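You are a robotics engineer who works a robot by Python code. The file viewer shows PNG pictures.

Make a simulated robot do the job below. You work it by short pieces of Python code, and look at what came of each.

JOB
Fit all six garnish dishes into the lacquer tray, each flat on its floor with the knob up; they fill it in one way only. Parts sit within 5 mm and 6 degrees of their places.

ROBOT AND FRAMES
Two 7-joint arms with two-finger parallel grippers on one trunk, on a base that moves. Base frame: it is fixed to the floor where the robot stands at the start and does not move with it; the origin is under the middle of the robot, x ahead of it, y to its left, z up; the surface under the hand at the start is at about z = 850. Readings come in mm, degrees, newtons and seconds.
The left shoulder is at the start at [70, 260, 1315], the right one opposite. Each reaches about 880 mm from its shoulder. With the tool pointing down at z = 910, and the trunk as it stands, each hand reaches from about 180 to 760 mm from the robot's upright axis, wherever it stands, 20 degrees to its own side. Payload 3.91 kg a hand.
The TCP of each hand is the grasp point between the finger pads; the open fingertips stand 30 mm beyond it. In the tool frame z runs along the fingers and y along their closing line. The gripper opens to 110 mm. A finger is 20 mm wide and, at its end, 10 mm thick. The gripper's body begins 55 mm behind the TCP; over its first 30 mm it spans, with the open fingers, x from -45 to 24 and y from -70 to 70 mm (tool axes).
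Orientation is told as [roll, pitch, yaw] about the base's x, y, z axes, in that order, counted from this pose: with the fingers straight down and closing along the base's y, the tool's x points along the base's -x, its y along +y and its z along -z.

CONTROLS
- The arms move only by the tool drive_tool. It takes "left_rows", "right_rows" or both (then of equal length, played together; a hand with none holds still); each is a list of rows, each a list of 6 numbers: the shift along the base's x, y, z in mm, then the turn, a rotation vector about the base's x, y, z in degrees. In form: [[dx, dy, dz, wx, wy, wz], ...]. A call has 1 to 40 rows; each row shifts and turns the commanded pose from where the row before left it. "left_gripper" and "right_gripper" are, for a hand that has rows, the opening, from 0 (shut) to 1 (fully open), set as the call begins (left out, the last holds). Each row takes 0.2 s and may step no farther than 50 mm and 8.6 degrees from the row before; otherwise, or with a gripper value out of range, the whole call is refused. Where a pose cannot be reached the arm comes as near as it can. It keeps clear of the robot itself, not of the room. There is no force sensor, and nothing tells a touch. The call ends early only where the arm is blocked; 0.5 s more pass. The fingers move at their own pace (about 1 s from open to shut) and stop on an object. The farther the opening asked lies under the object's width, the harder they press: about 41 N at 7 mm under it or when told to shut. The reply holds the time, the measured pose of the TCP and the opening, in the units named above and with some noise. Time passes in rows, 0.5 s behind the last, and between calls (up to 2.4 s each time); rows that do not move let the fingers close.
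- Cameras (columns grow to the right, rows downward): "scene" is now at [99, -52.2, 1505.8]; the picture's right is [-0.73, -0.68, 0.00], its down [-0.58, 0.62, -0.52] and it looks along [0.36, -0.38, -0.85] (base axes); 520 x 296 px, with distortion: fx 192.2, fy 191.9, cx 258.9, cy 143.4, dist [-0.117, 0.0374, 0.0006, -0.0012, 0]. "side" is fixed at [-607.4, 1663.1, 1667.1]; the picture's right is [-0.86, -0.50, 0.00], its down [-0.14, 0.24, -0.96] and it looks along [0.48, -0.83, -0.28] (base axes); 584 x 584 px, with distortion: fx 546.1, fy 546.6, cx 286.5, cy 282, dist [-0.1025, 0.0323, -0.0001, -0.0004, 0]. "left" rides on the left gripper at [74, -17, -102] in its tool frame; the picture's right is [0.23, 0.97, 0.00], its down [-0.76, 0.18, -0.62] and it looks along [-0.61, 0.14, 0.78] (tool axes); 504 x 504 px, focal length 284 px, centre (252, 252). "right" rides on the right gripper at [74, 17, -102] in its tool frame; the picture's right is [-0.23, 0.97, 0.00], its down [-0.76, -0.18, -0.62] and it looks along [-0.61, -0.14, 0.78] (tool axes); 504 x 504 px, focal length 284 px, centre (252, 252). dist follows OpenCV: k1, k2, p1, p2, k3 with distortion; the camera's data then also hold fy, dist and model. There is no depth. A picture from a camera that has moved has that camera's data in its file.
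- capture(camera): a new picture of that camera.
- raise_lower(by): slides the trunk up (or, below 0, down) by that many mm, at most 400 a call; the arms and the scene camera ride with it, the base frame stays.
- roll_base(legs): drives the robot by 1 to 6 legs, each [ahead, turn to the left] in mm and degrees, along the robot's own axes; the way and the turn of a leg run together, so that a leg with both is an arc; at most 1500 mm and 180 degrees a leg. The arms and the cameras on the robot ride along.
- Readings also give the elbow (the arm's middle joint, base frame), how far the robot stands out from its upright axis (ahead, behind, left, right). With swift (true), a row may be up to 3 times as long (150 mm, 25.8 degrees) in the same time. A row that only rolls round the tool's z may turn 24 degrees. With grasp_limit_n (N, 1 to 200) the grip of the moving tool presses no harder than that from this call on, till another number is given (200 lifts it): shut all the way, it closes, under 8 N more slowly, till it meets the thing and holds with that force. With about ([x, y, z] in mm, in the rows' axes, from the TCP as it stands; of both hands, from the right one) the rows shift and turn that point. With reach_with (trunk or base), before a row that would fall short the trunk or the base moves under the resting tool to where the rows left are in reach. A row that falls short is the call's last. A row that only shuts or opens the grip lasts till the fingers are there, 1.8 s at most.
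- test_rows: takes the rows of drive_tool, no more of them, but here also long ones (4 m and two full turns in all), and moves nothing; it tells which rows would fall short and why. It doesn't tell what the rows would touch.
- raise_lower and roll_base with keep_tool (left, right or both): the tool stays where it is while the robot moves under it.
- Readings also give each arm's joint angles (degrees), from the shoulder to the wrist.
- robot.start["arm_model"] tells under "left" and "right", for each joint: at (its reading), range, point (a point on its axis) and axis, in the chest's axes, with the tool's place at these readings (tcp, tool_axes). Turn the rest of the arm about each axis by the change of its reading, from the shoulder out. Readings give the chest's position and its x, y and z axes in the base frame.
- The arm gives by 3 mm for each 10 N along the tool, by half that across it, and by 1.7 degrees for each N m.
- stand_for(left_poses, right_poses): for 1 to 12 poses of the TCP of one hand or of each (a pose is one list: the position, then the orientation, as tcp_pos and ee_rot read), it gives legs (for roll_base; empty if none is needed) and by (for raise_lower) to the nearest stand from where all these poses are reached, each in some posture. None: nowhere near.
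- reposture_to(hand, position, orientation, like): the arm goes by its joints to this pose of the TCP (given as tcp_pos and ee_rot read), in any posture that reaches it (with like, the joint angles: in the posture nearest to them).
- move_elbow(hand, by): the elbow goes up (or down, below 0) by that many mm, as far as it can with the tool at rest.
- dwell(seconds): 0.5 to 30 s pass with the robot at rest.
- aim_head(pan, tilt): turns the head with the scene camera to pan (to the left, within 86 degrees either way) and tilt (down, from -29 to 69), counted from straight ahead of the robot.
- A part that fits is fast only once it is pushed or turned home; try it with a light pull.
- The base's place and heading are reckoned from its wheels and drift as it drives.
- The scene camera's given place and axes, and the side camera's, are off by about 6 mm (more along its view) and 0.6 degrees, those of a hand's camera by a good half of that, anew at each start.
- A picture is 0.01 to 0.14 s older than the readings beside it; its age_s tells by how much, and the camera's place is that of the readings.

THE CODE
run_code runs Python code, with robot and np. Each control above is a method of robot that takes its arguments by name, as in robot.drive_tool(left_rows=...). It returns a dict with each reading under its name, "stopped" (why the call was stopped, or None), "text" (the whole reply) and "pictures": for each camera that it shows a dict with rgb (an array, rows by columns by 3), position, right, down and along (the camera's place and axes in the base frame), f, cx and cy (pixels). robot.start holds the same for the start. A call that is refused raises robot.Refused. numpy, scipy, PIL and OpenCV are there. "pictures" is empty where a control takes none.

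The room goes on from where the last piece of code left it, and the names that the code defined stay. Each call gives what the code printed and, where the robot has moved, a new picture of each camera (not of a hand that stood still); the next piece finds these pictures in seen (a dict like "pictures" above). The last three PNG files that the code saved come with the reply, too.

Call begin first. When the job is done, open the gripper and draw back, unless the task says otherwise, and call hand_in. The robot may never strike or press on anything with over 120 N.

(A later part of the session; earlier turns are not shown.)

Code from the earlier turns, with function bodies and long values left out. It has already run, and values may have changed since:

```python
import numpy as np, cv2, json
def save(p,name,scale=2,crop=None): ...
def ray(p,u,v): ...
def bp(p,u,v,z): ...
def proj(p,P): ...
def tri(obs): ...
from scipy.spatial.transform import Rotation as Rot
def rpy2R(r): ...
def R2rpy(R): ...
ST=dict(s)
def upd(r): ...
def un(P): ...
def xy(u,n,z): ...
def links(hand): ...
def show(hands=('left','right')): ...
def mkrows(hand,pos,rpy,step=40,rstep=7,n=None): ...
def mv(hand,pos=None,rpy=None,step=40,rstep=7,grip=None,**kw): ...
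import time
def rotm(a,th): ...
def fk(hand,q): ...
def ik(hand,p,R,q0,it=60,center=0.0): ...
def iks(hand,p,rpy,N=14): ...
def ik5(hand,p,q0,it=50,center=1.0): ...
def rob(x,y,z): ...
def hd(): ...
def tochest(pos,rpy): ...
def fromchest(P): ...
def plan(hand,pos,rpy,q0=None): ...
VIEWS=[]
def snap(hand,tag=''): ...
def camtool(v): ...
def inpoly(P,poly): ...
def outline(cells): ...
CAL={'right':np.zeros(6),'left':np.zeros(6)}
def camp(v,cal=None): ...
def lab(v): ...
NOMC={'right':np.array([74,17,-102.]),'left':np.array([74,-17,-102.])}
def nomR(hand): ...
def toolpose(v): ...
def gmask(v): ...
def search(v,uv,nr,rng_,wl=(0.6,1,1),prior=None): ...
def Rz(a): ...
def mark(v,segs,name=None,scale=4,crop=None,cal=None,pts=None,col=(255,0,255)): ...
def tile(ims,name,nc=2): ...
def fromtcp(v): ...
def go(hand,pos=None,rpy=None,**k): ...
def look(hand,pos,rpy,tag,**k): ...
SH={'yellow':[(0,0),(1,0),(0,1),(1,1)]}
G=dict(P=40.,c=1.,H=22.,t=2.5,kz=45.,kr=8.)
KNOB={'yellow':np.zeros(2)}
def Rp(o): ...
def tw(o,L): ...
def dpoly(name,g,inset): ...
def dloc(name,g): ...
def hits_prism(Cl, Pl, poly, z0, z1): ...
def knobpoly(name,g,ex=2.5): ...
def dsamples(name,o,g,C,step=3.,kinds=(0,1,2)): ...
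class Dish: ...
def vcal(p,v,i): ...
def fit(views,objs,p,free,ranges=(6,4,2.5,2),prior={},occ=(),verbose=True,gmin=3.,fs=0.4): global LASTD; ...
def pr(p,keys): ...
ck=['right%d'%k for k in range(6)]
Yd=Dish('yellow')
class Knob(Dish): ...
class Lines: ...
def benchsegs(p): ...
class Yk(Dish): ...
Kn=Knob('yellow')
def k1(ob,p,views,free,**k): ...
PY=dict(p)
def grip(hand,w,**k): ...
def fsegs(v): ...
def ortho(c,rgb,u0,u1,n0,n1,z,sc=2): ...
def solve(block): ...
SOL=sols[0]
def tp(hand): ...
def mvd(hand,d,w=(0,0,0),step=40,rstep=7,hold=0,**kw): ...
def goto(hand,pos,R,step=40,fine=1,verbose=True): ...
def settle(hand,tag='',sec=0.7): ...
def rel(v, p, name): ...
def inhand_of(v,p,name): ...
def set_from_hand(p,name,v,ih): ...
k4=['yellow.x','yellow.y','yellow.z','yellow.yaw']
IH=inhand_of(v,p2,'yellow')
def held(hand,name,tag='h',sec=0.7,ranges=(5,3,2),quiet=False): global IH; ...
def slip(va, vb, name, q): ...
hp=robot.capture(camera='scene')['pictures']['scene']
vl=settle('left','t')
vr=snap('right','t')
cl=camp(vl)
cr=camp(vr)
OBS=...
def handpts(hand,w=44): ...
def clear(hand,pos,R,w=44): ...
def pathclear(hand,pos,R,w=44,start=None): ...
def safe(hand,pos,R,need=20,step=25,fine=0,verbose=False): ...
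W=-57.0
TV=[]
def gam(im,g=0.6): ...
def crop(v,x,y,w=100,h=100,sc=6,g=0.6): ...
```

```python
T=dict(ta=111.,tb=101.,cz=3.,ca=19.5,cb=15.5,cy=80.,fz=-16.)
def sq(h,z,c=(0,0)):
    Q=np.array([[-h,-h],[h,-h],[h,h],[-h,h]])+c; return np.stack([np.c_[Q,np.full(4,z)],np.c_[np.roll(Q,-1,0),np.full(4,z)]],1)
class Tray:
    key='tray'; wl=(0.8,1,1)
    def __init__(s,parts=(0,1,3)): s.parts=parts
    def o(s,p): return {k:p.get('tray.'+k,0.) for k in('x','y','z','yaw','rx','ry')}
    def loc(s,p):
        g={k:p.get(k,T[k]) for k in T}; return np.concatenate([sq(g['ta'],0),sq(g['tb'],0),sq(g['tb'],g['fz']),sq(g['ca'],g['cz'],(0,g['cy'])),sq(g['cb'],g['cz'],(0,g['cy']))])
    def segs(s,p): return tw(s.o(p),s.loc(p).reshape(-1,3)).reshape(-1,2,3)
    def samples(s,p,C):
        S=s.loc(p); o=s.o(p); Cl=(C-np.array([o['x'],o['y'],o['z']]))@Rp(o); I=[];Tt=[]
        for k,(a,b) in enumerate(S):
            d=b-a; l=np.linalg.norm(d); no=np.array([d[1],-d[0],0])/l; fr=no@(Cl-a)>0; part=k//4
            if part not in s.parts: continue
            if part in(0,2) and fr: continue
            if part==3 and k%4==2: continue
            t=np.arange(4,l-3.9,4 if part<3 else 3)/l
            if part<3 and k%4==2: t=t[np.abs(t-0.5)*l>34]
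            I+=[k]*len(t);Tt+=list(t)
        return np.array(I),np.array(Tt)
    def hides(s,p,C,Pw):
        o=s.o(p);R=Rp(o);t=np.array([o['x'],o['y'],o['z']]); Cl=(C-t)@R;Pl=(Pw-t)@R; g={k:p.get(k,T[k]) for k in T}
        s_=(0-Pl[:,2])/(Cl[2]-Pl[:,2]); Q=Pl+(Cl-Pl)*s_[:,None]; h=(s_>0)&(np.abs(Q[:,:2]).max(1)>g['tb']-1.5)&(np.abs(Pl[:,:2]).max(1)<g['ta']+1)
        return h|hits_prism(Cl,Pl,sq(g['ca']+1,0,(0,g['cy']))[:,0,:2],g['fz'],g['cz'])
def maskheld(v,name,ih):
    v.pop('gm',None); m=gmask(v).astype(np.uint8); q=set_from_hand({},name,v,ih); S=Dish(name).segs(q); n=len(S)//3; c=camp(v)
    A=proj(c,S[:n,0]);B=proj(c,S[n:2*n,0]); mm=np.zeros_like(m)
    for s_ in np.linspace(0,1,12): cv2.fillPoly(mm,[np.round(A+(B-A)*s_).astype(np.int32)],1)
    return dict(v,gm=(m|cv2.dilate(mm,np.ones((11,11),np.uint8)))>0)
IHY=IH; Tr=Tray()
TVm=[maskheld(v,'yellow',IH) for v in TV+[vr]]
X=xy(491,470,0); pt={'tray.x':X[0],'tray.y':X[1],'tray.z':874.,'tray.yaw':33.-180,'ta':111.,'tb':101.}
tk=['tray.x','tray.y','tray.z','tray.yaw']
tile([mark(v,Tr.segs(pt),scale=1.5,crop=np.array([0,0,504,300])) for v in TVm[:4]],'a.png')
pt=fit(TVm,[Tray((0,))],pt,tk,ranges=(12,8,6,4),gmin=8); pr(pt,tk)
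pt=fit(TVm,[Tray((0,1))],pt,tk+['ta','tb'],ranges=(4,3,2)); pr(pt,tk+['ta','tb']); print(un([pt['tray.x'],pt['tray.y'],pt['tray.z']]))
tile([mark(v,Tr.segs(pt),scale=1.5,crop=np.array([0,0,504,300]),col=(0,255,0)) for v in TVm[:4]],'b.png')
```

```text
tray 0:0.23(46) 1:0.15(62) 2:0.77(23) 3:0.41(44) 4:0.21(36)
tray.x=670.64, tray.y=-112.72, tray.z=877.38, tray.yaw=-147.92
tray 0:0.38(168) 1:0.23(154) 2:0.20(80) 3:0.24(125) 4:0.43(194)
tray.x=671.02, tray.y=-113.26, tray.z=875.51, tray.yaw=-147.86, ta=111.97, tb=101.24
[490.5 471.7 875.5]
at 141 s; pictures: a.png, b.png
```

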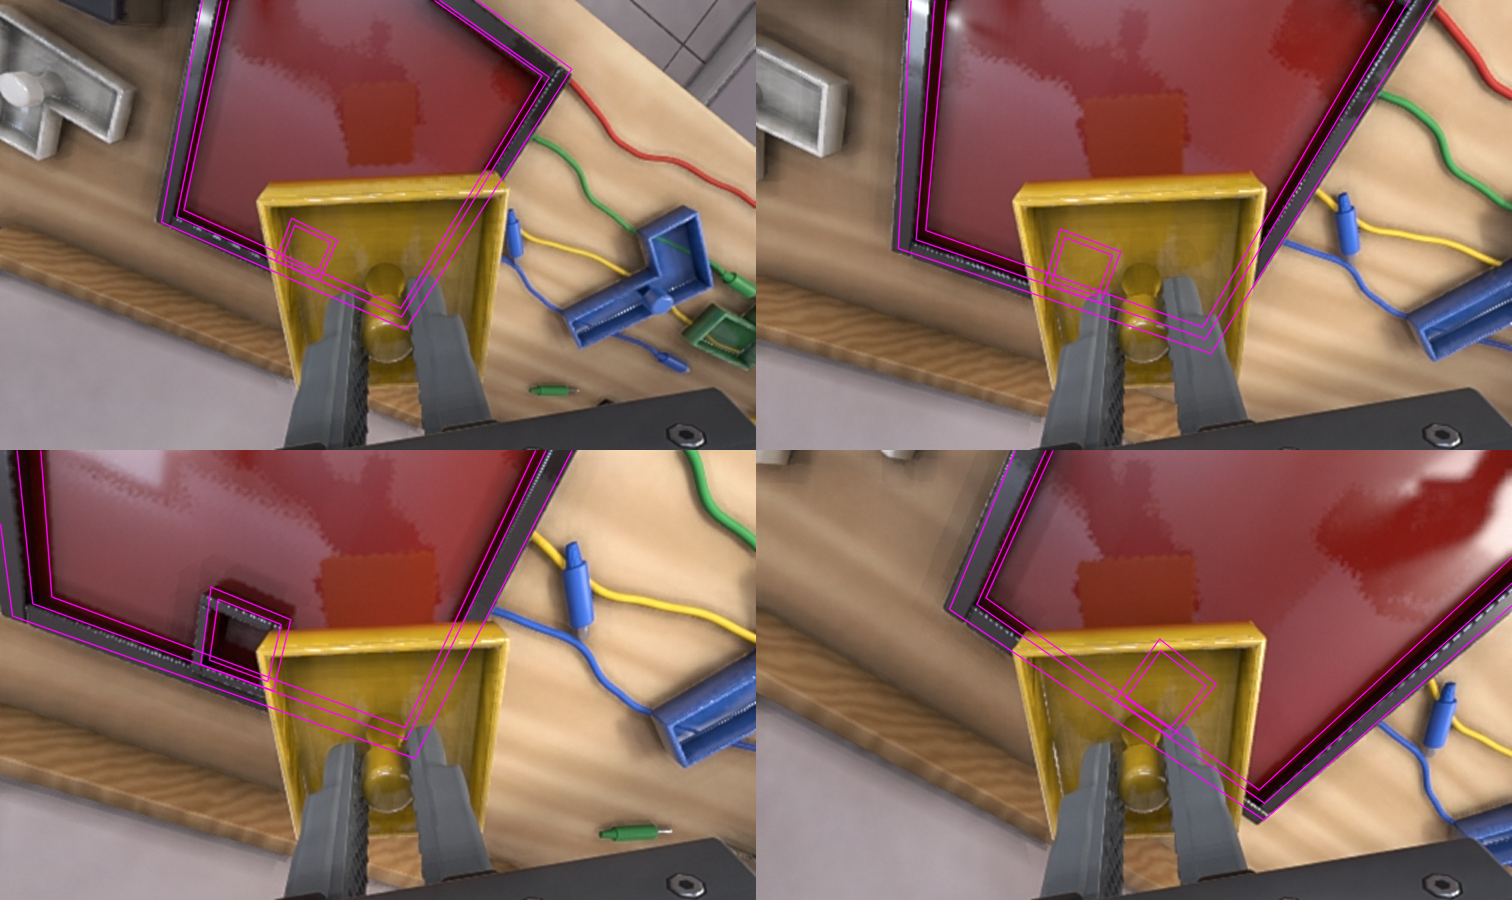

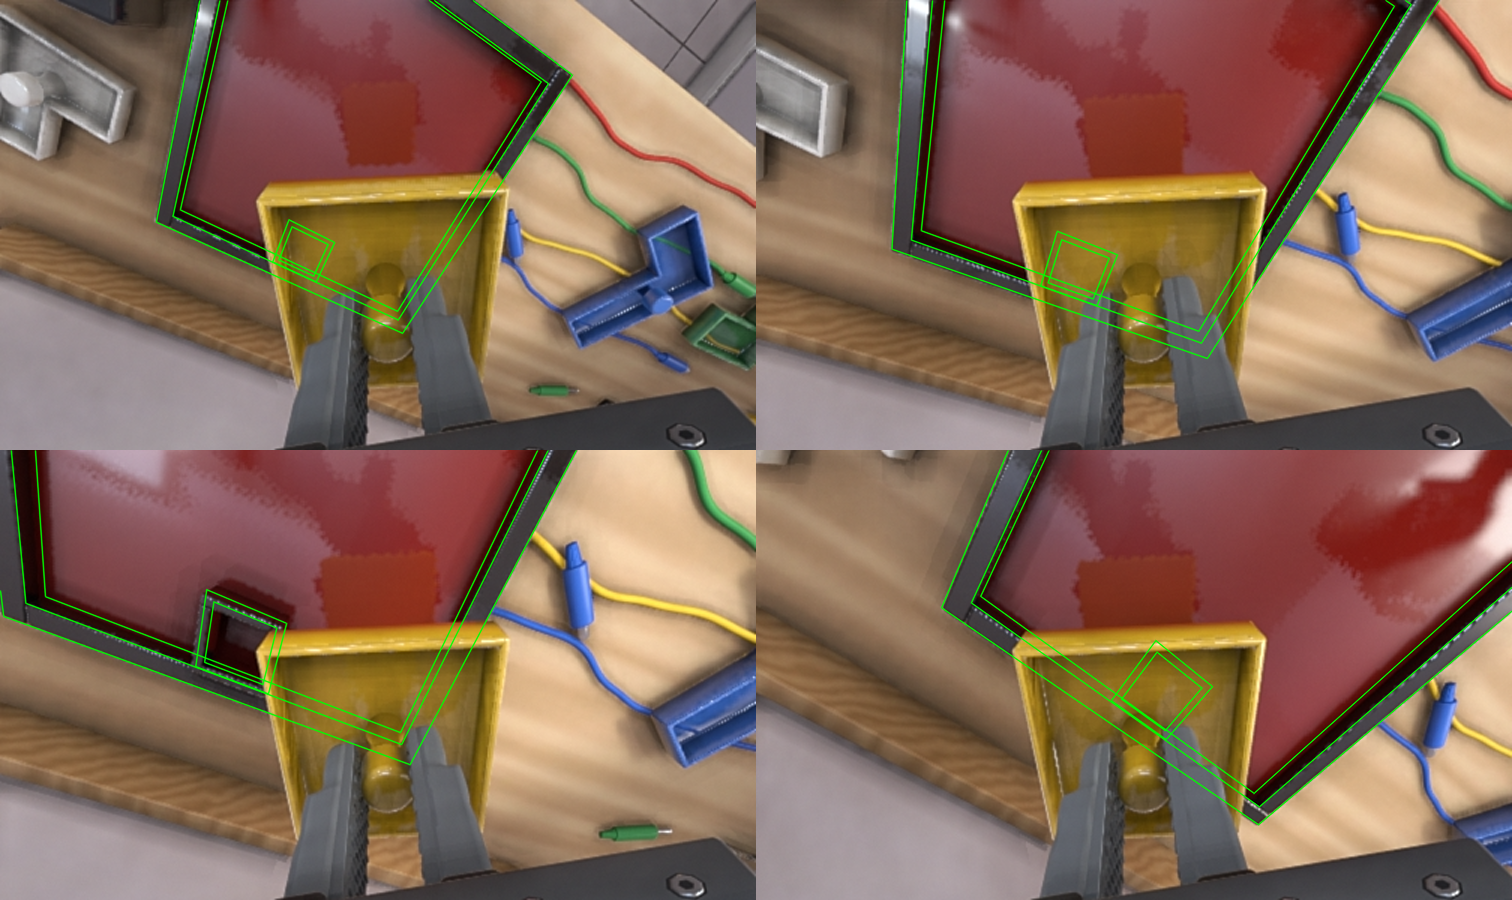

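```python
T.update(ta=112.,tb=101.3)
for f0 in (-12,-16,-20):
    q=fit(TVm[:4],[Tray((2,))],dict(pt,fz=f0),['fz'],ranges=(2,1.5,1.5),gmin=1.5); pr(q,['fz'])
q=fit(TVm[2:3],[Tray((3,))],dict(pt,cz=6.,ca=20.),['cz','ca'],ranges=(4,2)); pr(q,['cz','ca'])
def trayw(pt,X,Y,dz=0): return tw(Tr.o(pt),[X,Y,dz])
def toolfor(ih,P,yaw):
    # tool pose that puts the held dish's origin at P, level, with that yaw
    R=Rz(yaw)@ih[1].T; return np.asarray(P)-R@ih[0],R
print(R2rpy(toolfor(IH,[0,0,0],pt['tray.yaw']+180)[1]),R2rpy(toolfor(IH,[0,0,0],pt['tray.yaw']+270)[1]))
P=trayw(pt,0,-15); t,R=toolfor(IH,[P[0],P[1],900],pt['tray.yaw']+180+25)
safe('right',t+[0,0,40],R,verbose=True); safe('right',t,R,verbose=True); v,q,ih=held('right','yellow'); show(['right'])
```

```text
tray 0:0.34(50) 1:0.56(67) 2:0.46(47) 3:0.08(61)
fz=-11.83
tray 0:0.34(50) 1:0.56(67) 2:0.46(47) 3:0.08(61)
fz=-11.83
tray 0:0.46(78) 1:0.35(63) 2:0.54(46) 3:0.44(64)
fz=-24.84
tray 0:0.17(21)
cz=11.47, ca=19.56
[ -0.   -0.1 -46.8] [-0.  -0.1 43.2]
clear (27, 'wall') plan (array([  80.2,   17.1, -107. ,   95.9,  -71.1,  -11.5,  149.5]), np.float64(0.0), 13, array([ 271.1,  469.7, 1336.2]), array([ 491.2,  472.4, 1256.4]))
goto err [ 2.2  1.1 -0.3] [0.14, 0.08, -0.62]
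clear (88, 'mic') plan (array([  73.6,   16.8, -104.2,   90.1,  -71. ,  -15.8,  143.8]), np.float64(0.0), 13, array([ 270.6,  459.9, 1296.2]), array([ 489.5,  478.1, 1215.1]))
goto err [ 0.3 -0.1 -0.5] [-0.29, 0.23, 0.4]
yellow 0:0.16(88)
w 17.0 knob in tool [0.5 0.6 9.3] change [ 0.2 -0.  -0.4] [-0.1  0.1 -0. ] tilt 0.09 -0.4
t 144.2 base [381.9, 307.1, -40.7] un [488.5 -38.5] out [544.0, 284.0, 432.0, 399.0] chest z 1408.2 stopped None
right tcp [663.2, -101.8, 950.5] un [490.5 457.8 950.5] rot [0.4, -0.2, -21.9] w 17.0 q [82.2, 13.8, -119.7, 92.7, -58.3, -8.9, 149.7] 
    elbow un [ 290.5  466.  1341.5] wrist un [ 489.3  469.3 1218.6]
at 144 s; pictures: scene, right, side
```

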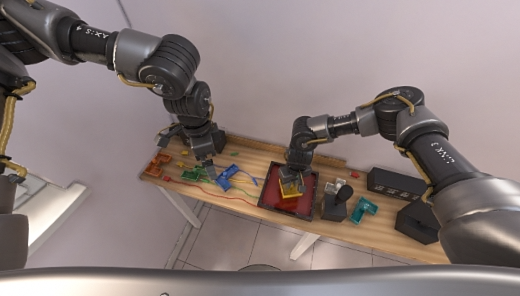

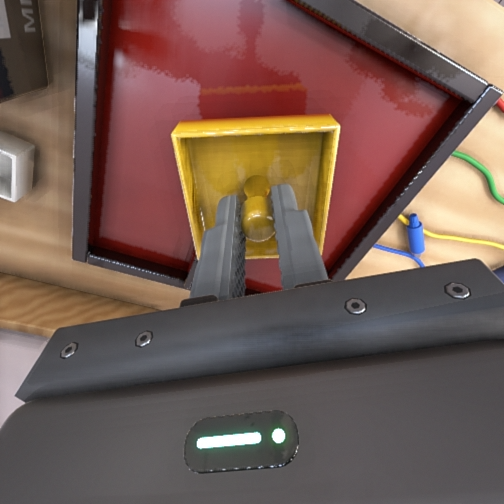

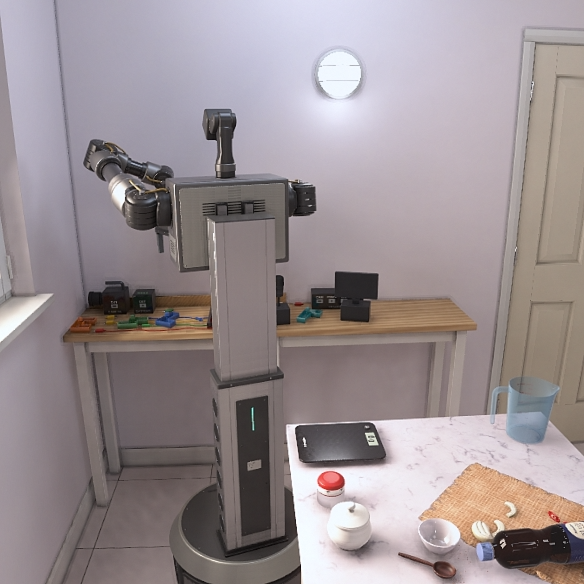

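```python
def trayfit(v,pt,name=None,ih=None,ranges=(5,3,2),free=None,occ=(),verbose=False,parts=(0,1)):
    vm=maskheld(v,name,ih) if name else v
    return fit([vm],[Tray(parts)],pt,free or tk,ranges=ranges,occ=occ,verbose=verbose)
mvd('right',[0,0,-24],step=6); cmd=0
for i in range(6):
    v=settle('right','d',0.5); q=trayfit(v,pt,'yellow',IH); t,R=toolpose(v)
    print('cmd',cmd,'tcp z',v['tcp'][2],'cam-tool z',t[2].round(1),'dish z over tray rim',round((t+R@IH[0])[2]-q['tray.z'],2))
    if i<5: mvd('right',[0,0,-2]); cmd-=2
v,q,ih=held('right','yellow')
```

```text
cmd 0 tcp z 925.6 cam-tool z 925.4 dish z over tray rim 0.33
cmd -2 tcp z 923.3 cam-tool z 922.8 dish z over tray rim -1.84
cmd -4 tcp z 922.6 cam-tool z 923.3 dish z over tray rim -3.36
cmd -6 tcp z 920.4 cam-tool z 919.4 dish z over tray rim -6.0
cmd -8 tcp z 918.6 cam-tool z 918.6 dish z over tray rim -7.66
cmd -10 tcp z 918.1 cam-tool z 917.3 dish z over tray rim -8.08
yellow 0:0.17(88)
w 17.0 knob in tool [0.8 0.7 9.1] change [-0.3 -0.2 -0.6] [ 0.1 -0.9 -0. ] tilt -0.86 -0.15
at 152 s; pictures: scene, right, side
```

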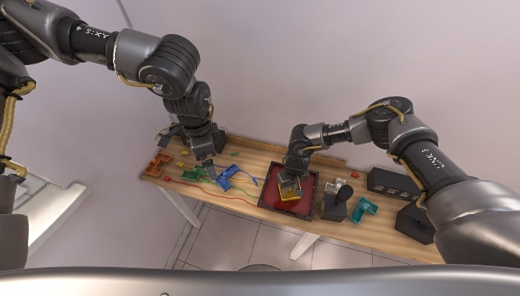

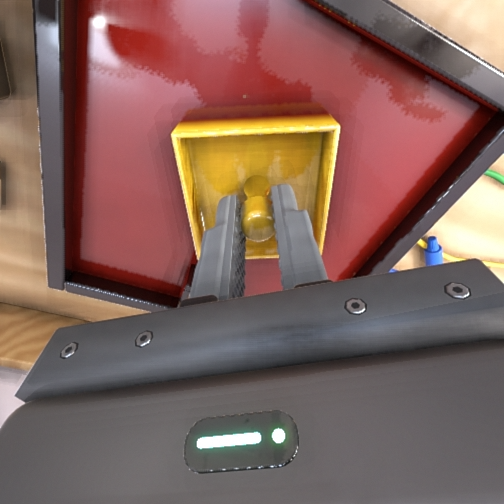

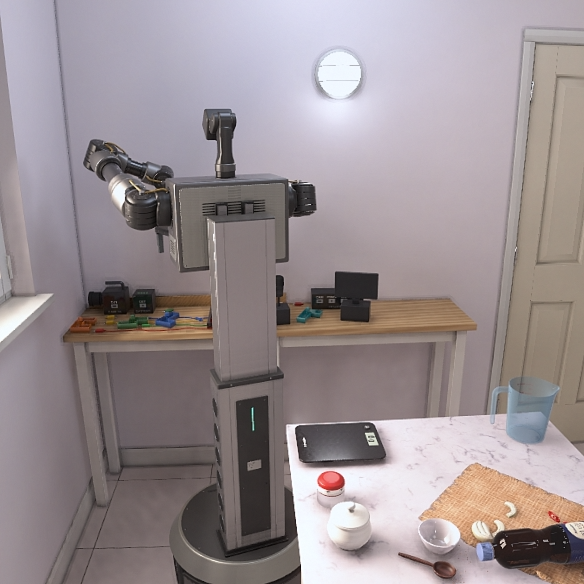

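```python
PYs=dict(q)
grip('right',44); mvd('right',[0,0,60],step=15); grip('right',110)
CV=[]
lst=[(500,500,1020,25),(520,520,1120,30),(500,500,1080,100),(520,470,1010,105),(530,440,1070,170),(520,420,1090,235),(520,490,1110,290)]
for (u,n,z,yaw) in lst:
    t=xy(u,n,z); print(pathclear('right',t,[0,0,W+yaw],110),plan('right',t,[0,0,W+yaw])[:3])
    safe('right',t,[0,0,W+yaw],step=40); CV.append(settle('right','c'))
tile([v['rgb'][:340] for v in CV],'a.png',3); show(['right'])
```

```text
(64, 'micbase') (array([  83.8,   15.9, -105.6,   88.2,  -72.5,   -5.4,  153.6]), np.float64(0.0), 11)
(61, 'wall') (array([  98.4,   13. , -109.8,   89.1,  -72.2,    8.4,  152.3]), np.float64(0.0), 12)
(62, 'wall') (array([  97.6,   15.1, -114.1,   96.1,  -67.3,    5. ,   86.8]), np.float64(0.0), 17)
(84, 'mic') (array([  86.8,   11.9, -112.4,   92.8,  -67.1,   -4.2,   82. ]), np.float64(0.0), 17)
(85, 'mic') (array([  96.6,   10.2, -114.2,  103.6,  -66.2,    1.1,   28.6]), np.float64(0.0), 18)
(114, 'mic') (array([ 100. ,   11. , -114.2,  110.7,  -65.8,    1.5,  -30.7]), np.float64(0.0), 18)
(89, 'wall') (array([ 101.7,   12.3, -115.2,   97.4,  -66.1,    8.5,  -99.3]), np.float64(0.0), 18)
t 173.2 base [381.9, 307.1, -40.6] un [488.5 -38.5] out [587.0, 284.0, 432.0, 364.0] chest z 1397.8 stopped None
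right tcp [704.3, -112.8, 1112.2] un [ 518.3  490.1 1112.2] rot [0.0, 0.0, -126.7] w 110.0 q [109.0, 9.2, -126.8, 99.8, -54.0, 13.1, -95.1] 
    elbow un [ 320.   457.7 1502.3] wrist un [ 512.7  472.6 1377.6]
at 173 s; pictures: scene, right, side, a.png
```

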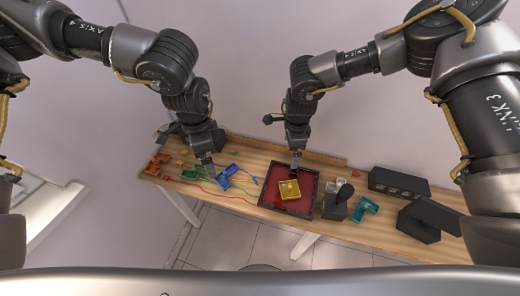

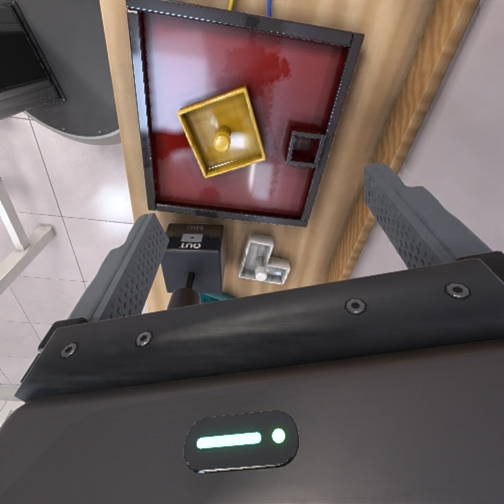

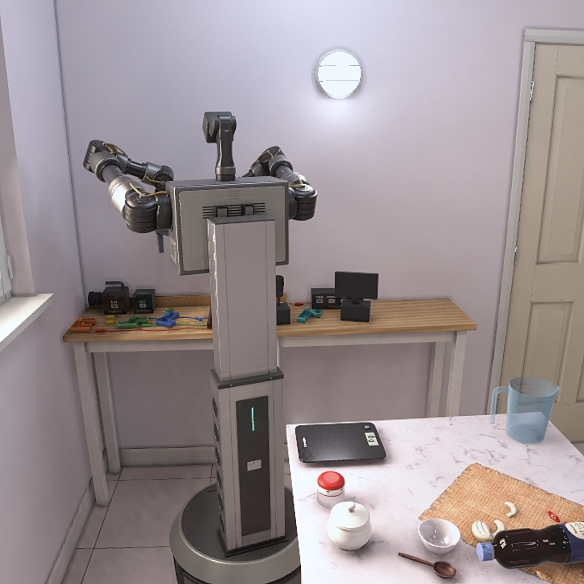

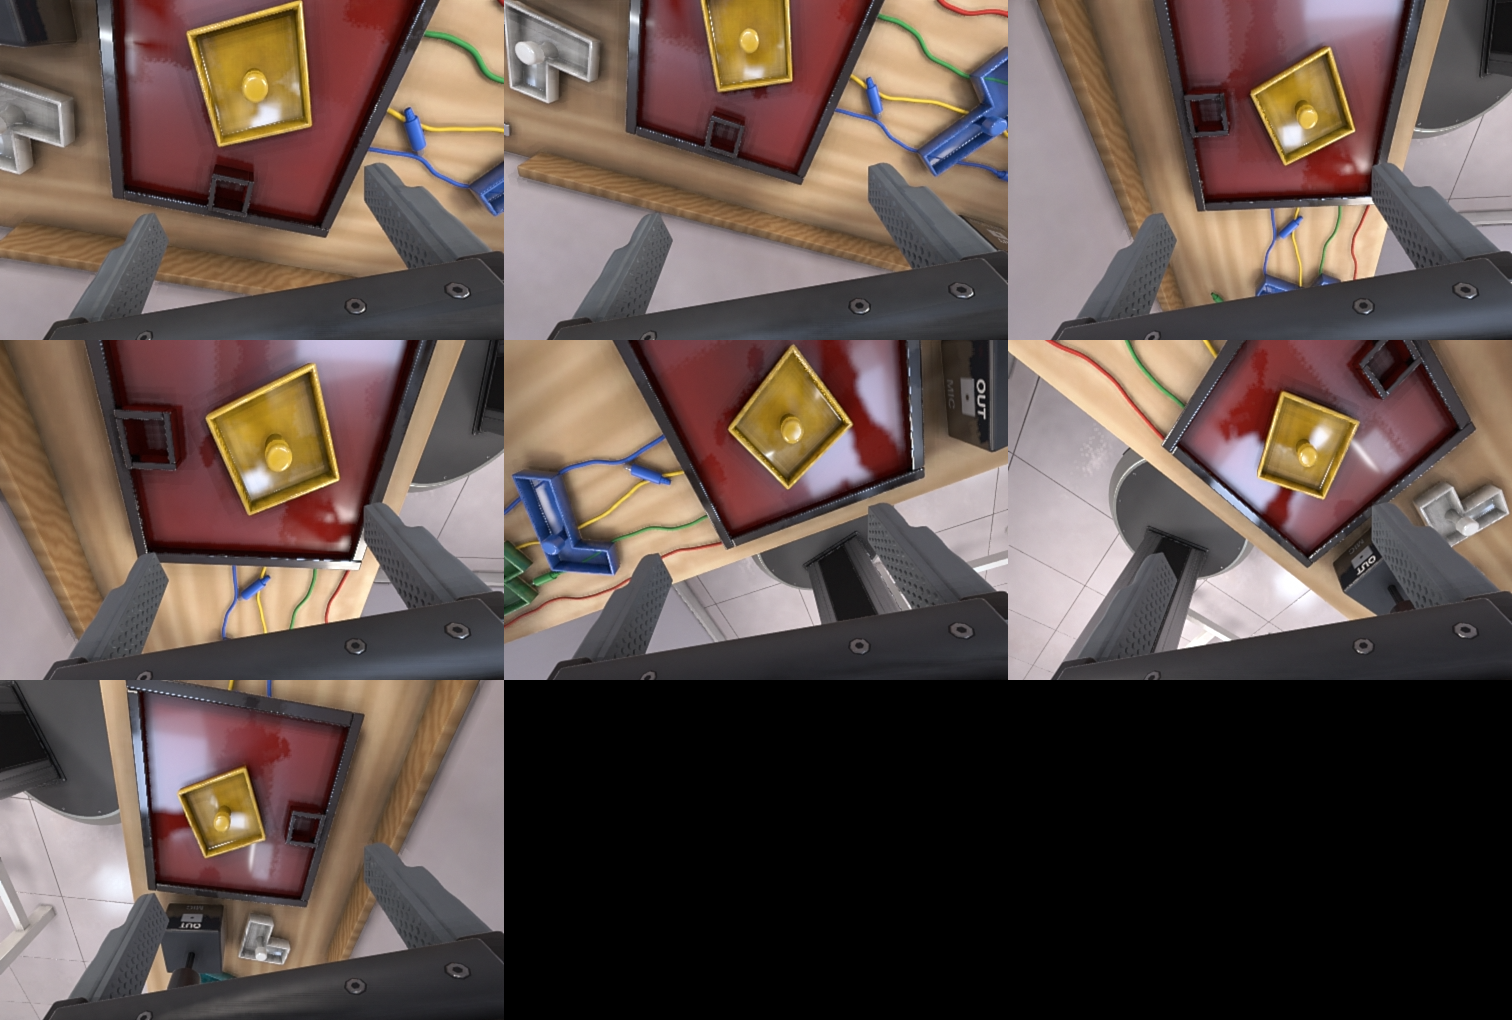

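```python
def cscore(rgb,name):
    h=cv2.cvtColor(np.ascontiguousarray(rgb),cv2.COLOR_RGB2HSV).astype(float); H,S,V=h[...,0]*2,h[...,1]/255,h[...,2]/255
    return {'blue':(H>205)&(H<245)&(S>0.3),'green':(H>85)&(H<150)&(S>0.25),'teal':(H>165)&(H<205)&(S>0.3),'yellow':(H>38)&(H<58)&(S>0.55),
            'orange':(H>8)&(H<30)&(S>0.62),'white':(S<0.17)&(V>0.4)}[name].astype(np.float32)
def find(v,name,u,n,z=855.,r=120,yaws=range(0,360,3)):
    c=camp(v); X0=xy(u,n,0); gx,gy=np.meshgrid(np.arange(-r,r+1.),np.arange(-r,r+1.)); q=proj(c,np.stack([X0[0]+gx.ravel(),X0[1]+gy.ravel(),np.full(gx.size,z+12)],1)).astype(np.float32)
    sc_=(cscore(v['rgb'],name)-0.4)*~gmask(v); im=cv2.remap(sc_.astype(np.float32),q[:,0].reshape(gx.shape),q[:,1].reshape(gx.shape),cv2.INTER_LINEAR); im=np.pad(im,50); best=(-1e9,)
    for a in yaws:
        m=np.zeros((181,181),np.float32); cv2.fillPoly(m,[np.round(dpoly(name,G,-1)@Rz(a)[:2,:2].T+90).astype(np.int32)],1); s_=cv2.matchTemplate(im,m,cv2.TM_CCORR); j,i=np.unravel_index(s_.argmax(),s_.shape)
        if s_.max()>best[0]: best=(s_.max(),X0[0]+i+90-50-r,X0[1]+j+90-50-r,a,m.sum())
    print(name,'score',round(best[0]/best[4]/0.6,2),'un',un([best[1],best[2],z]),'yaw',best[3])
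    return {name+'.x':best[1],name+'.y':best[2],name+'.z':z,name+'.yaw':float(best[3])}
T.update(cz=11.5,ca=19.6,cb=15.6,cy=81.,fz=-12.3); G['P']=40.5; G['c']=1.1
p=dict(pt); p.update({k:PYs[k] for k in k4}); p.update(find(CV[6],'white',305,535)); p.update(find(CV[4],'blue',785,450))
KNOB.update(white=np.array([0,0.]),blue=np.array([-5.,-8.]))
Bd=Dish('blue');Wd=Dish('white'); kk=lambda n:[n+'.'+k for k in('x','y','z','yaw')]
for ob in (Yd,Bd,Wd): p=fit(CV,[ob],p,kk(ob.key),ranges=(6,4,3),occ=[Tr])
p=fit(CV,[Tr],p,tk,ranges=(5,3),occ=[Yd])
AV=CV+VIEWS[:11]
class Sub:
    # an object seen only in some of the views
    def __init__(s,ob,views): s.ob=ob; s.key=ob.key; s.wl=ob.wl; s.pos=[v['position'] for v in views]; s.segs=ob.segs
    def samples(s,p,C): return s.ob.samples(p,C) if min(np.linalg.norm(C-q) for q in s.pos)<12 else (np.array([],int),np.array([]))
    def hides(s,p,C,Pw): return s.ob.hides(p,C,Pw)
Y0=Dish('yellow','y0'); p.update({'y0.'+k:PY['yellow.'+k] for k in('x','y','z','yaw')})
vk=['v%d.%d'%(i,k) for i in range(len(AV)) for k in range(5)]; p.update({k:0. for k in vk}); p.update(zip(ck,CAL['right'])); p.update({k:T[k] for k in T}); p.update({k:G[k] for k in G})
pri={k:(3 if i<3 else 0.5) for i,k in enumerate(ck)}; pri.update({k:(0.25 if int(k[-1])<3 else 0.05) for k in vk})
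fr=tk+kk('yellow')+kk('y0')+kk('blue')+kk('white')+['ta','tb','ca','cz','cy','P','c','H','t']+ck
t0=time.time()
p=fit(AV,[Sub(Tr,CV),Sub(Yd,CV),Sub(Bd,CV),Sub(Wd,CV),Sub(Y0,VIEWS[:11])],p,fr+vk,ranges=(3,2),prior=pri); pr(p,fr); print(time.time()-t0)
print(np.round([[p['v%d.%d'%(i,k)] for k in range(5)] for i in range(len(AV))],2).tolist()); PC=dict(p)
tile([mark(CV[i],np.concatenate([Tr.segs(p)[[0,1,2,3,4,5,6,7,12,13,14,15]],Yd.segs(p)[:4],Bd.segs(p)[:6],Wd.segs(p)[:6]]),scale=2,crop=np.array([0,0,504,300]),cal=vcal(p,CV[i],i),col=(0,255,0)) for i in (1,3,4,6)],'a.png')
```

```text
white score 0.67 un [292.  527.4 855. ] yaw 207
blue score 0.82 un [776.1 456.  855. ] yaw 183
yellow 0:0.40(93) 1:0.72(64) 2:0.79(119) 3:0.20(119) 4:0.86(119) 5:0.85(142) 6:0.29(142)
blue 0:0.91(34) 1:0.59(129) 2:0.37(8) 4:0.28(159)
white 0:0.67(79) 1:0.50(115) 5:0.27(61) 6:0.67(100)
tray 0:0.21(260) 1:0.61(248) 2:0.40(255) 3:0.41(224) 4:0.70(251) 5:0.74(304) 6:0.32(391)
tray 0:0.19(259) 1:0.18(250) 2:0.25(255) 3:0.22(224) 4:0.16(250) 5:0.26(303) 6:0.24(391)
yellow 0:0.12(93) 1:0.27(65) 2:0.21(119) 3:0.14(119) 4:0.28(119) 5:0.25(142) 6:0.21(142)
blue 0:0.52(29) 1:0.25(126) 2:0.52(7) 4:0.31(154)
white 0:0.38(79) 1:0.21(114) 5:0.30(59) 6:0.32(99)
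y0 7:0.19(119) 8:0.33(119) 9:0.15(113) 10:0.15(97) 11:0.25(134) 12:0.20(119) 13:0.20(142) 14:0.27(124) 15:0.17(100) 16:0.18(112) 17:0.19(119)
tray.x=671.47, tray.y=-113.63, tray.z=875.42, tray.yaw=-147.92, yellow.x=664.60, yellow.y=-99.81, yellow.z=868.57, yellow.yaw=56.96, y0.x=-31.13, y0.y=-718.01, y0.z=855.34, y0.yaw=33.41, blue.x=897.73, blue.y=58.97, blue.z=854.52, blue.yaw=183.97, white.x=538.30, white.y=-269.24, white.z=855.65, white.yaw=206.07, ta=111.99, tb=101.24, ca=19.29, cz=11.19, cy=80.13, P=39.83, c=0.66, H=18.48, t=2.72, right0=-3.29, right1=1.89, right2=-3.45, right3=-0.07, right4=-0.01, right5=0.44
13.019975423812866
[[-0.03, 0.09, -0.08, -0.01, 0.02], [-0.03, -0.21, -0.49, 0.1, -0.03], [-0.3, -0.24, 0.27, 0.01, -0.08], [0.08, 0.04, 0.2, -0.02, 0.0], [-0.39, -0.23, 0.14, 0.04, -0.03], [0.04, 0.48, -0.11, -0.1, 0.03], [0.16, 0.02, 0.03, -0.0, 0.02], [0.19, 0.27, 0.07, -0.07, 0.05], [-0.41, 0.11, 0.04, -0.02, -0.07], [0.06, -0.33, -0.16, 0.06, -0.0], [0.31, 0.15, 0.03, -0.02, 0.05], [-0.25, 0.02, -0.09, -0.0, -0.04], [0.26, -0.31, 0.04, 0.06, 0.05], [-0.22, -0.07, -0.03, 0.02, -0.05], [0.23, -0.04, 0.03, 0.01, 0.04], [0.25, 0.13, 0.03, -0.03, 0.05], [0.23, 0.09, 0.05, -0.01, 0.04], [-0.2, 0.04, 0.05, -0.01, -0.04]]
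at 173 s; pictures: none, as the robot has not moved
```

```python
CAL['right']=np.array([PC[k] for k in ck]); G.update(P=40.,c=0.85,H=18.4,t=2.7,kz=40.8); T.update(ta=112.,tb=101.25,ca=19.3,cz=11.2,cy=80.1,cb=15.3)
p={k:x for k,x in PC.items() if '.' in k and k[0]!='v'}
def knobfit(views,name,p,uv=None,vi=0):
    if uv is not None:
        o=Dish(name).o(p); K=bp(camp(views[vi]),uv[0],uv[1],o['z']+G['kz']); KNOB[name]=(Rp(o).T@(K-[o['x'],o['y'],o['z']]))[:2]
    q=dict(p); q[name+'.kx'],q[name+'.ky']=KNOB[name]; q['kz']=G['kz']
    q=fit(views,[Knob(name)],q,[name+'.kx',name+'.ky'],ranges=(3,2,2)); KNOB[name]=np.array([q[name+'.kx'],q[name+'.ky']]); print(name,'knob',KNOB[name],'in cells',np.round(KNOB[name]/40+np.mean(SH[name],0)+0.5,2).tolist())
knobfit([CV[1],CV[5],CV[6]],'white',p,(21,52))
knobfit([CV[4],CV[1]],'blue',p,(51,207))
q=fit(CV,[Kn],dict(p,kz=40.8,kr=8.8),['kz','kr'],ranges=(3,2)); pr(q,['kz','kr'])
tile([mark(CV[i],np.concatenate([Tr.segs(p)[[0,1,2,3,4,5,6,7,12,13,14,15]],Yd.segs(p)[:4],Bd.segs(p)[:6],Wd.segs(p)[:6],Knob('white').segs(p)[:48],Knob('blue').segs(p)[:48]]),scale=1.9,crop=np.array([0,0,504,300]),col=(0,255,0)) for i in (1,3,4,6)],'a.png')
```

```text
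white 0:0.29(31) 1:0.66(35) 2:0.73(15)
white knob [ 1.4 -1.4] in cells [1.2, 0.8]
blue 0:0.28(34) 1:0.66(17)
blue knob [-3.8 -1.4] in cells [0.66, 1.22]
yellow 0:0.58(38) 1:1.30(40) 2:0.89(36) 3:0.43(36) 4:0.89(35) 5:0.75(36) 6:0.60(35)
kz=39.78, kr=8.41
at 173 s; pictures: a.png
```

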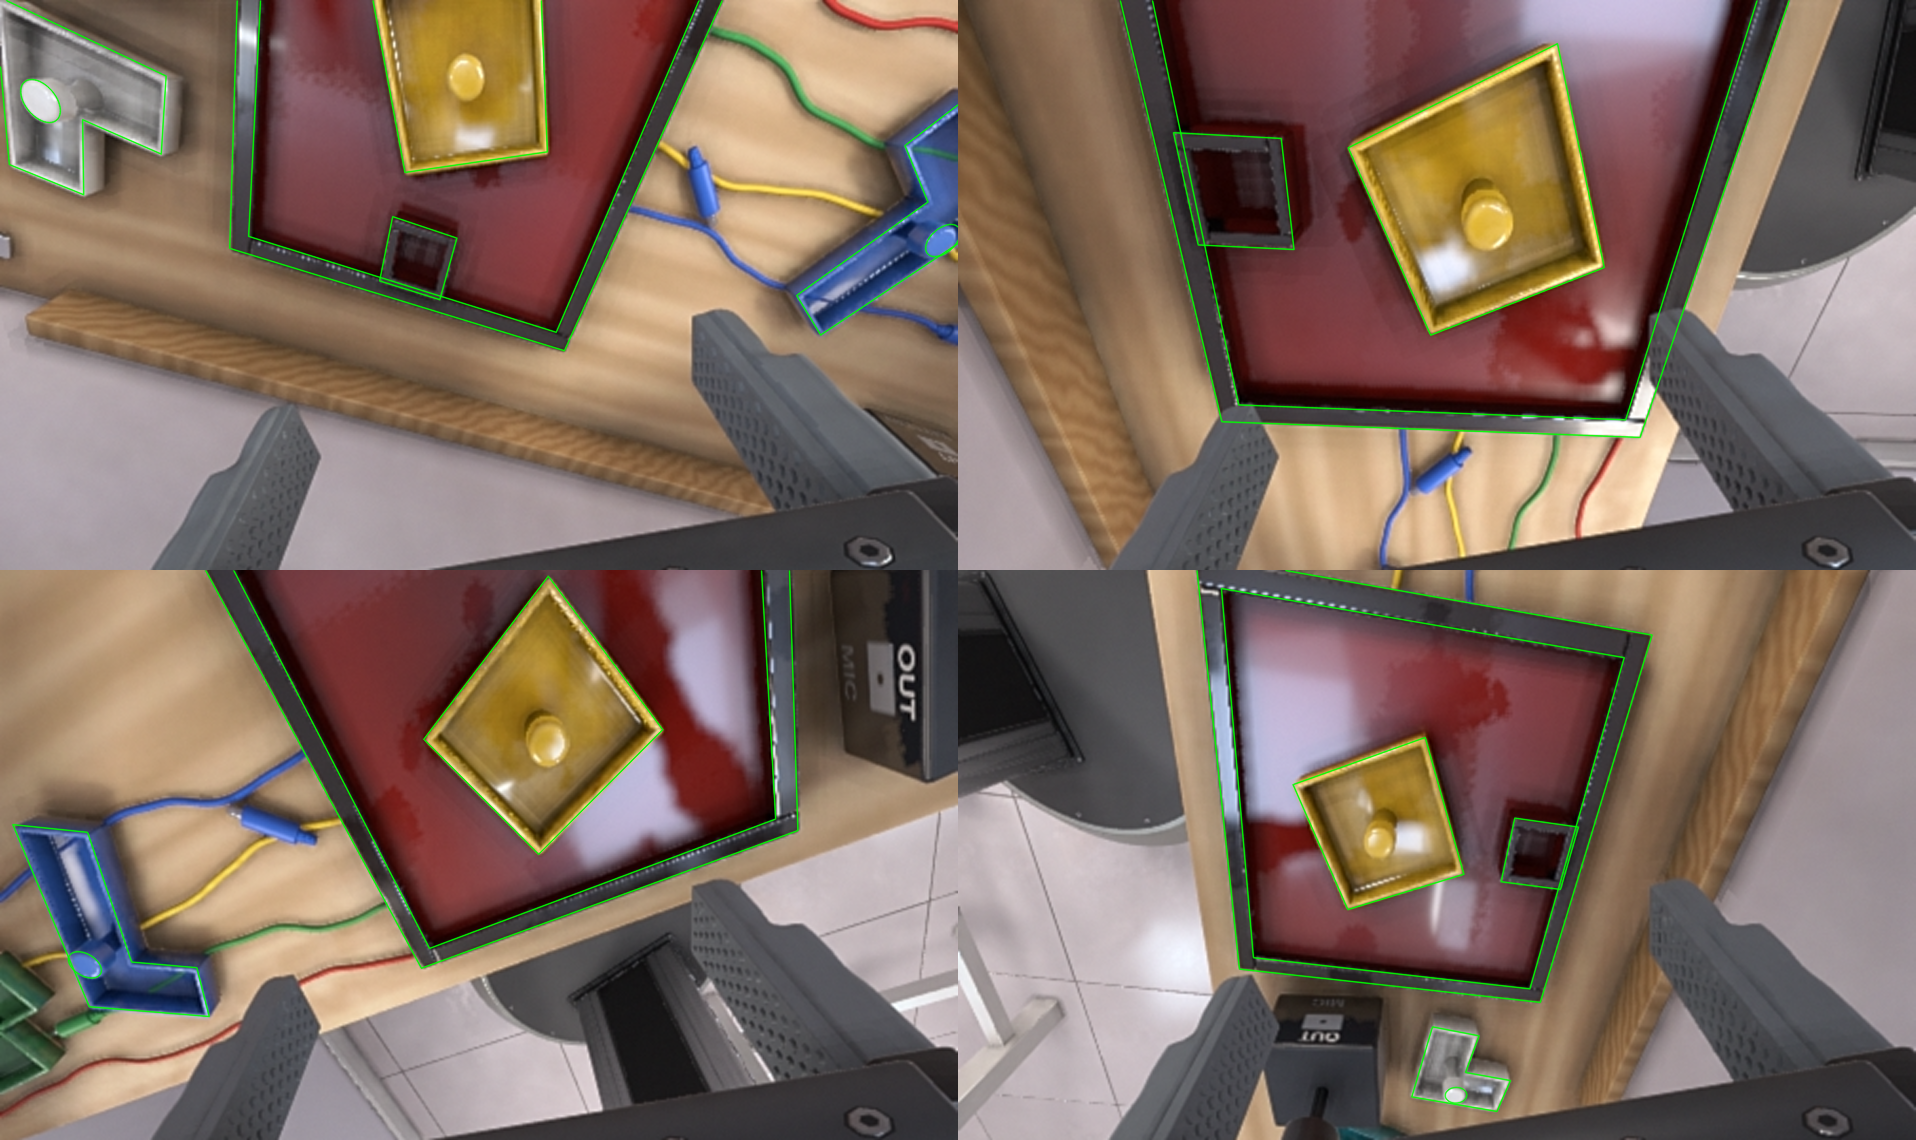

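```python
G.update(kz=40.4,kr=8.7)
WORLD=dict(p); PLACED=[]
ZB=855.2; SEAT=-7.0
def target(name,bias=(0,0)):
    k,cs=SOL[name]; c=(np.mean(cs,0)+0.5-2.5)*40; return c+bias,k
def approach(hand,name,yaw,depth=9.7,occ=(),w=44):
    global WORLD
    D=Dish(name); o=D.o(WORLD); K=tw(o,np.r_[KNOB[name],G['kz']]); R=rpy2R([0,0,yaw]); ks=kk(name)
    if abs(ST[hand+'_grip_width']-w)>3: grip(hand,w)
    safe(hand,K+[0,0,55],R,need=12)
    v=settle(hand,'a'); q=fit([v],[D],WORLD,[ks[0],ks[1],ks[3]],ranges=(8,5,3,2),occ=occ); a,d=rel(v,q,name); print(' hover',a)
    assert np.hypot(*d[:2])<8
    t,Rc=toolpose(v); mvd(hand,d+[0,0,depth+12],Rot.from_matrix(R@Rc.T).as_rotvec(degrees=True),step=10)
    v=settle(hand,'a'); q=fit([v],[D],q,ks,ranges=(5,3,2),occ=occ,prior={ks[2]:0.3}); a,d=rel(v,q,name); print(' near',a,'z',round(q[ks[2]],1))
    assert np.hypot(*d[:2])<5
    mvd(hand,d+[0,0,depth],step=5)
    v=settle(hand,'a'); q=fit([v],[D],q,ks,ranges=(4,3,2),occ=occ); a,d=rel(v,q,name); print(' at',a,'z',round(q[ks[2]],1))
    if abs(a[1])>1.2 or abs(a[0])>2 or abs(a[2]-depth)>1.0:
        mvd(hand,d+[0,0,depth]); v=settle(hand,'a'); q=fit([v],[D],q,ks,ranges=(4,3,2),occ=occ); a,d=rel(v,q,name); print(' at',a,'z',round(q[ks[2]],1))
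    WORLD.update({k:q[k] for k in ks}); return v,q
def close(hand,name,q,occ=()):
    global IH
    D=Dish(name); ks=kk(name)
    grip(hand,0,grasp_limit_n=200); v=settle(hand,'g'); q=fit([v],[D],q,ks,ranges=(5,3,2),occ=occ); IH=inhand_of(v,q,name); print(' gripped w',v['w'],rel(v,q,name)[0])
    assert 14<v['w']<20
    mvd(hand,[0,0,4],step=2); v,q,ih=held(hand,name); assert v['w']>14 and abs(ih[0][2]-IH[0][2])<1.5,'slip'
    mvd(hand,[0,0,10],step=4); v,q,ih=held(hand,name); assert v['w']>14 and abs(ih[0][2]-IH[0][2])<1.5,'slip'
    return v,q
def ov(v,q,name,extra=[],fn='a.png',scale=3,crop=(60,0,450,320)):
    S=Dish(name).segs(q); return mark(v,list(S[:len(S)//3])+list(extra),fn,scale=scale,crop=np.array(crop),col=(255,0,255))
safe('right',xy(500,470,1060),[0,0,W+170],step=40); safe('right',xy(492,460,1000),[0,0,W+50],step=40)
v,q=approach('right','yellow',W+50); v,q=close('right','yellow',q); ov(v,q,'yellow'); show(['right'])
```

```text
yellow 0:0.22(93)
 hover [-0.5  0.2 55.8]
yellow 0:0.46(88)
 near [ 1.6  0.3 21.4] z 868.3
yellow 0:0.24(86)
 at [-0.1 -1.8 10.9] z 868.2
yellow 0:0.26(85)
 at [0.4 0.2 9.4] z 867.3
yellow 0:0.27(88)
 gripped w 16.6 [ 0.7 -0.   8.9]
yellow 0:0.20(88)
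w 16.6 knob in tool [ 1.2 -0.2  8.8] change [-0.5 -0.1 -0.1] [-0.2 -1.5 -0.1] tilt -1.25 -0.85
yellow 0:0.19(88)
w 16.6 knob in tool [0.7 0.  8.8] change [ 0.3  0.  -0.1] [0.1 0.3 0.1] tilt 0.27 0.17
t 193.6 base [381.9, 307.1, -40.7] un [488.5 -38.5] out [554.0, 284.0, 432.0, 406.0] chest z 1401.3 stopped None
right tcp [663.4, -101.7, 930.9] un [490.7 457.9 930.9] rot [0.0, 0.0, -6.9] w 16.6 q [75.6, 15.3, -110.3, 89.0, -65.6, -13.5, 129.5] 
    elbow un [ 278.7  464.  1298.7] wrist un [ 492.4  475.8 1197.8]
at 194 s; pictures: scene, right, side, a.png
```

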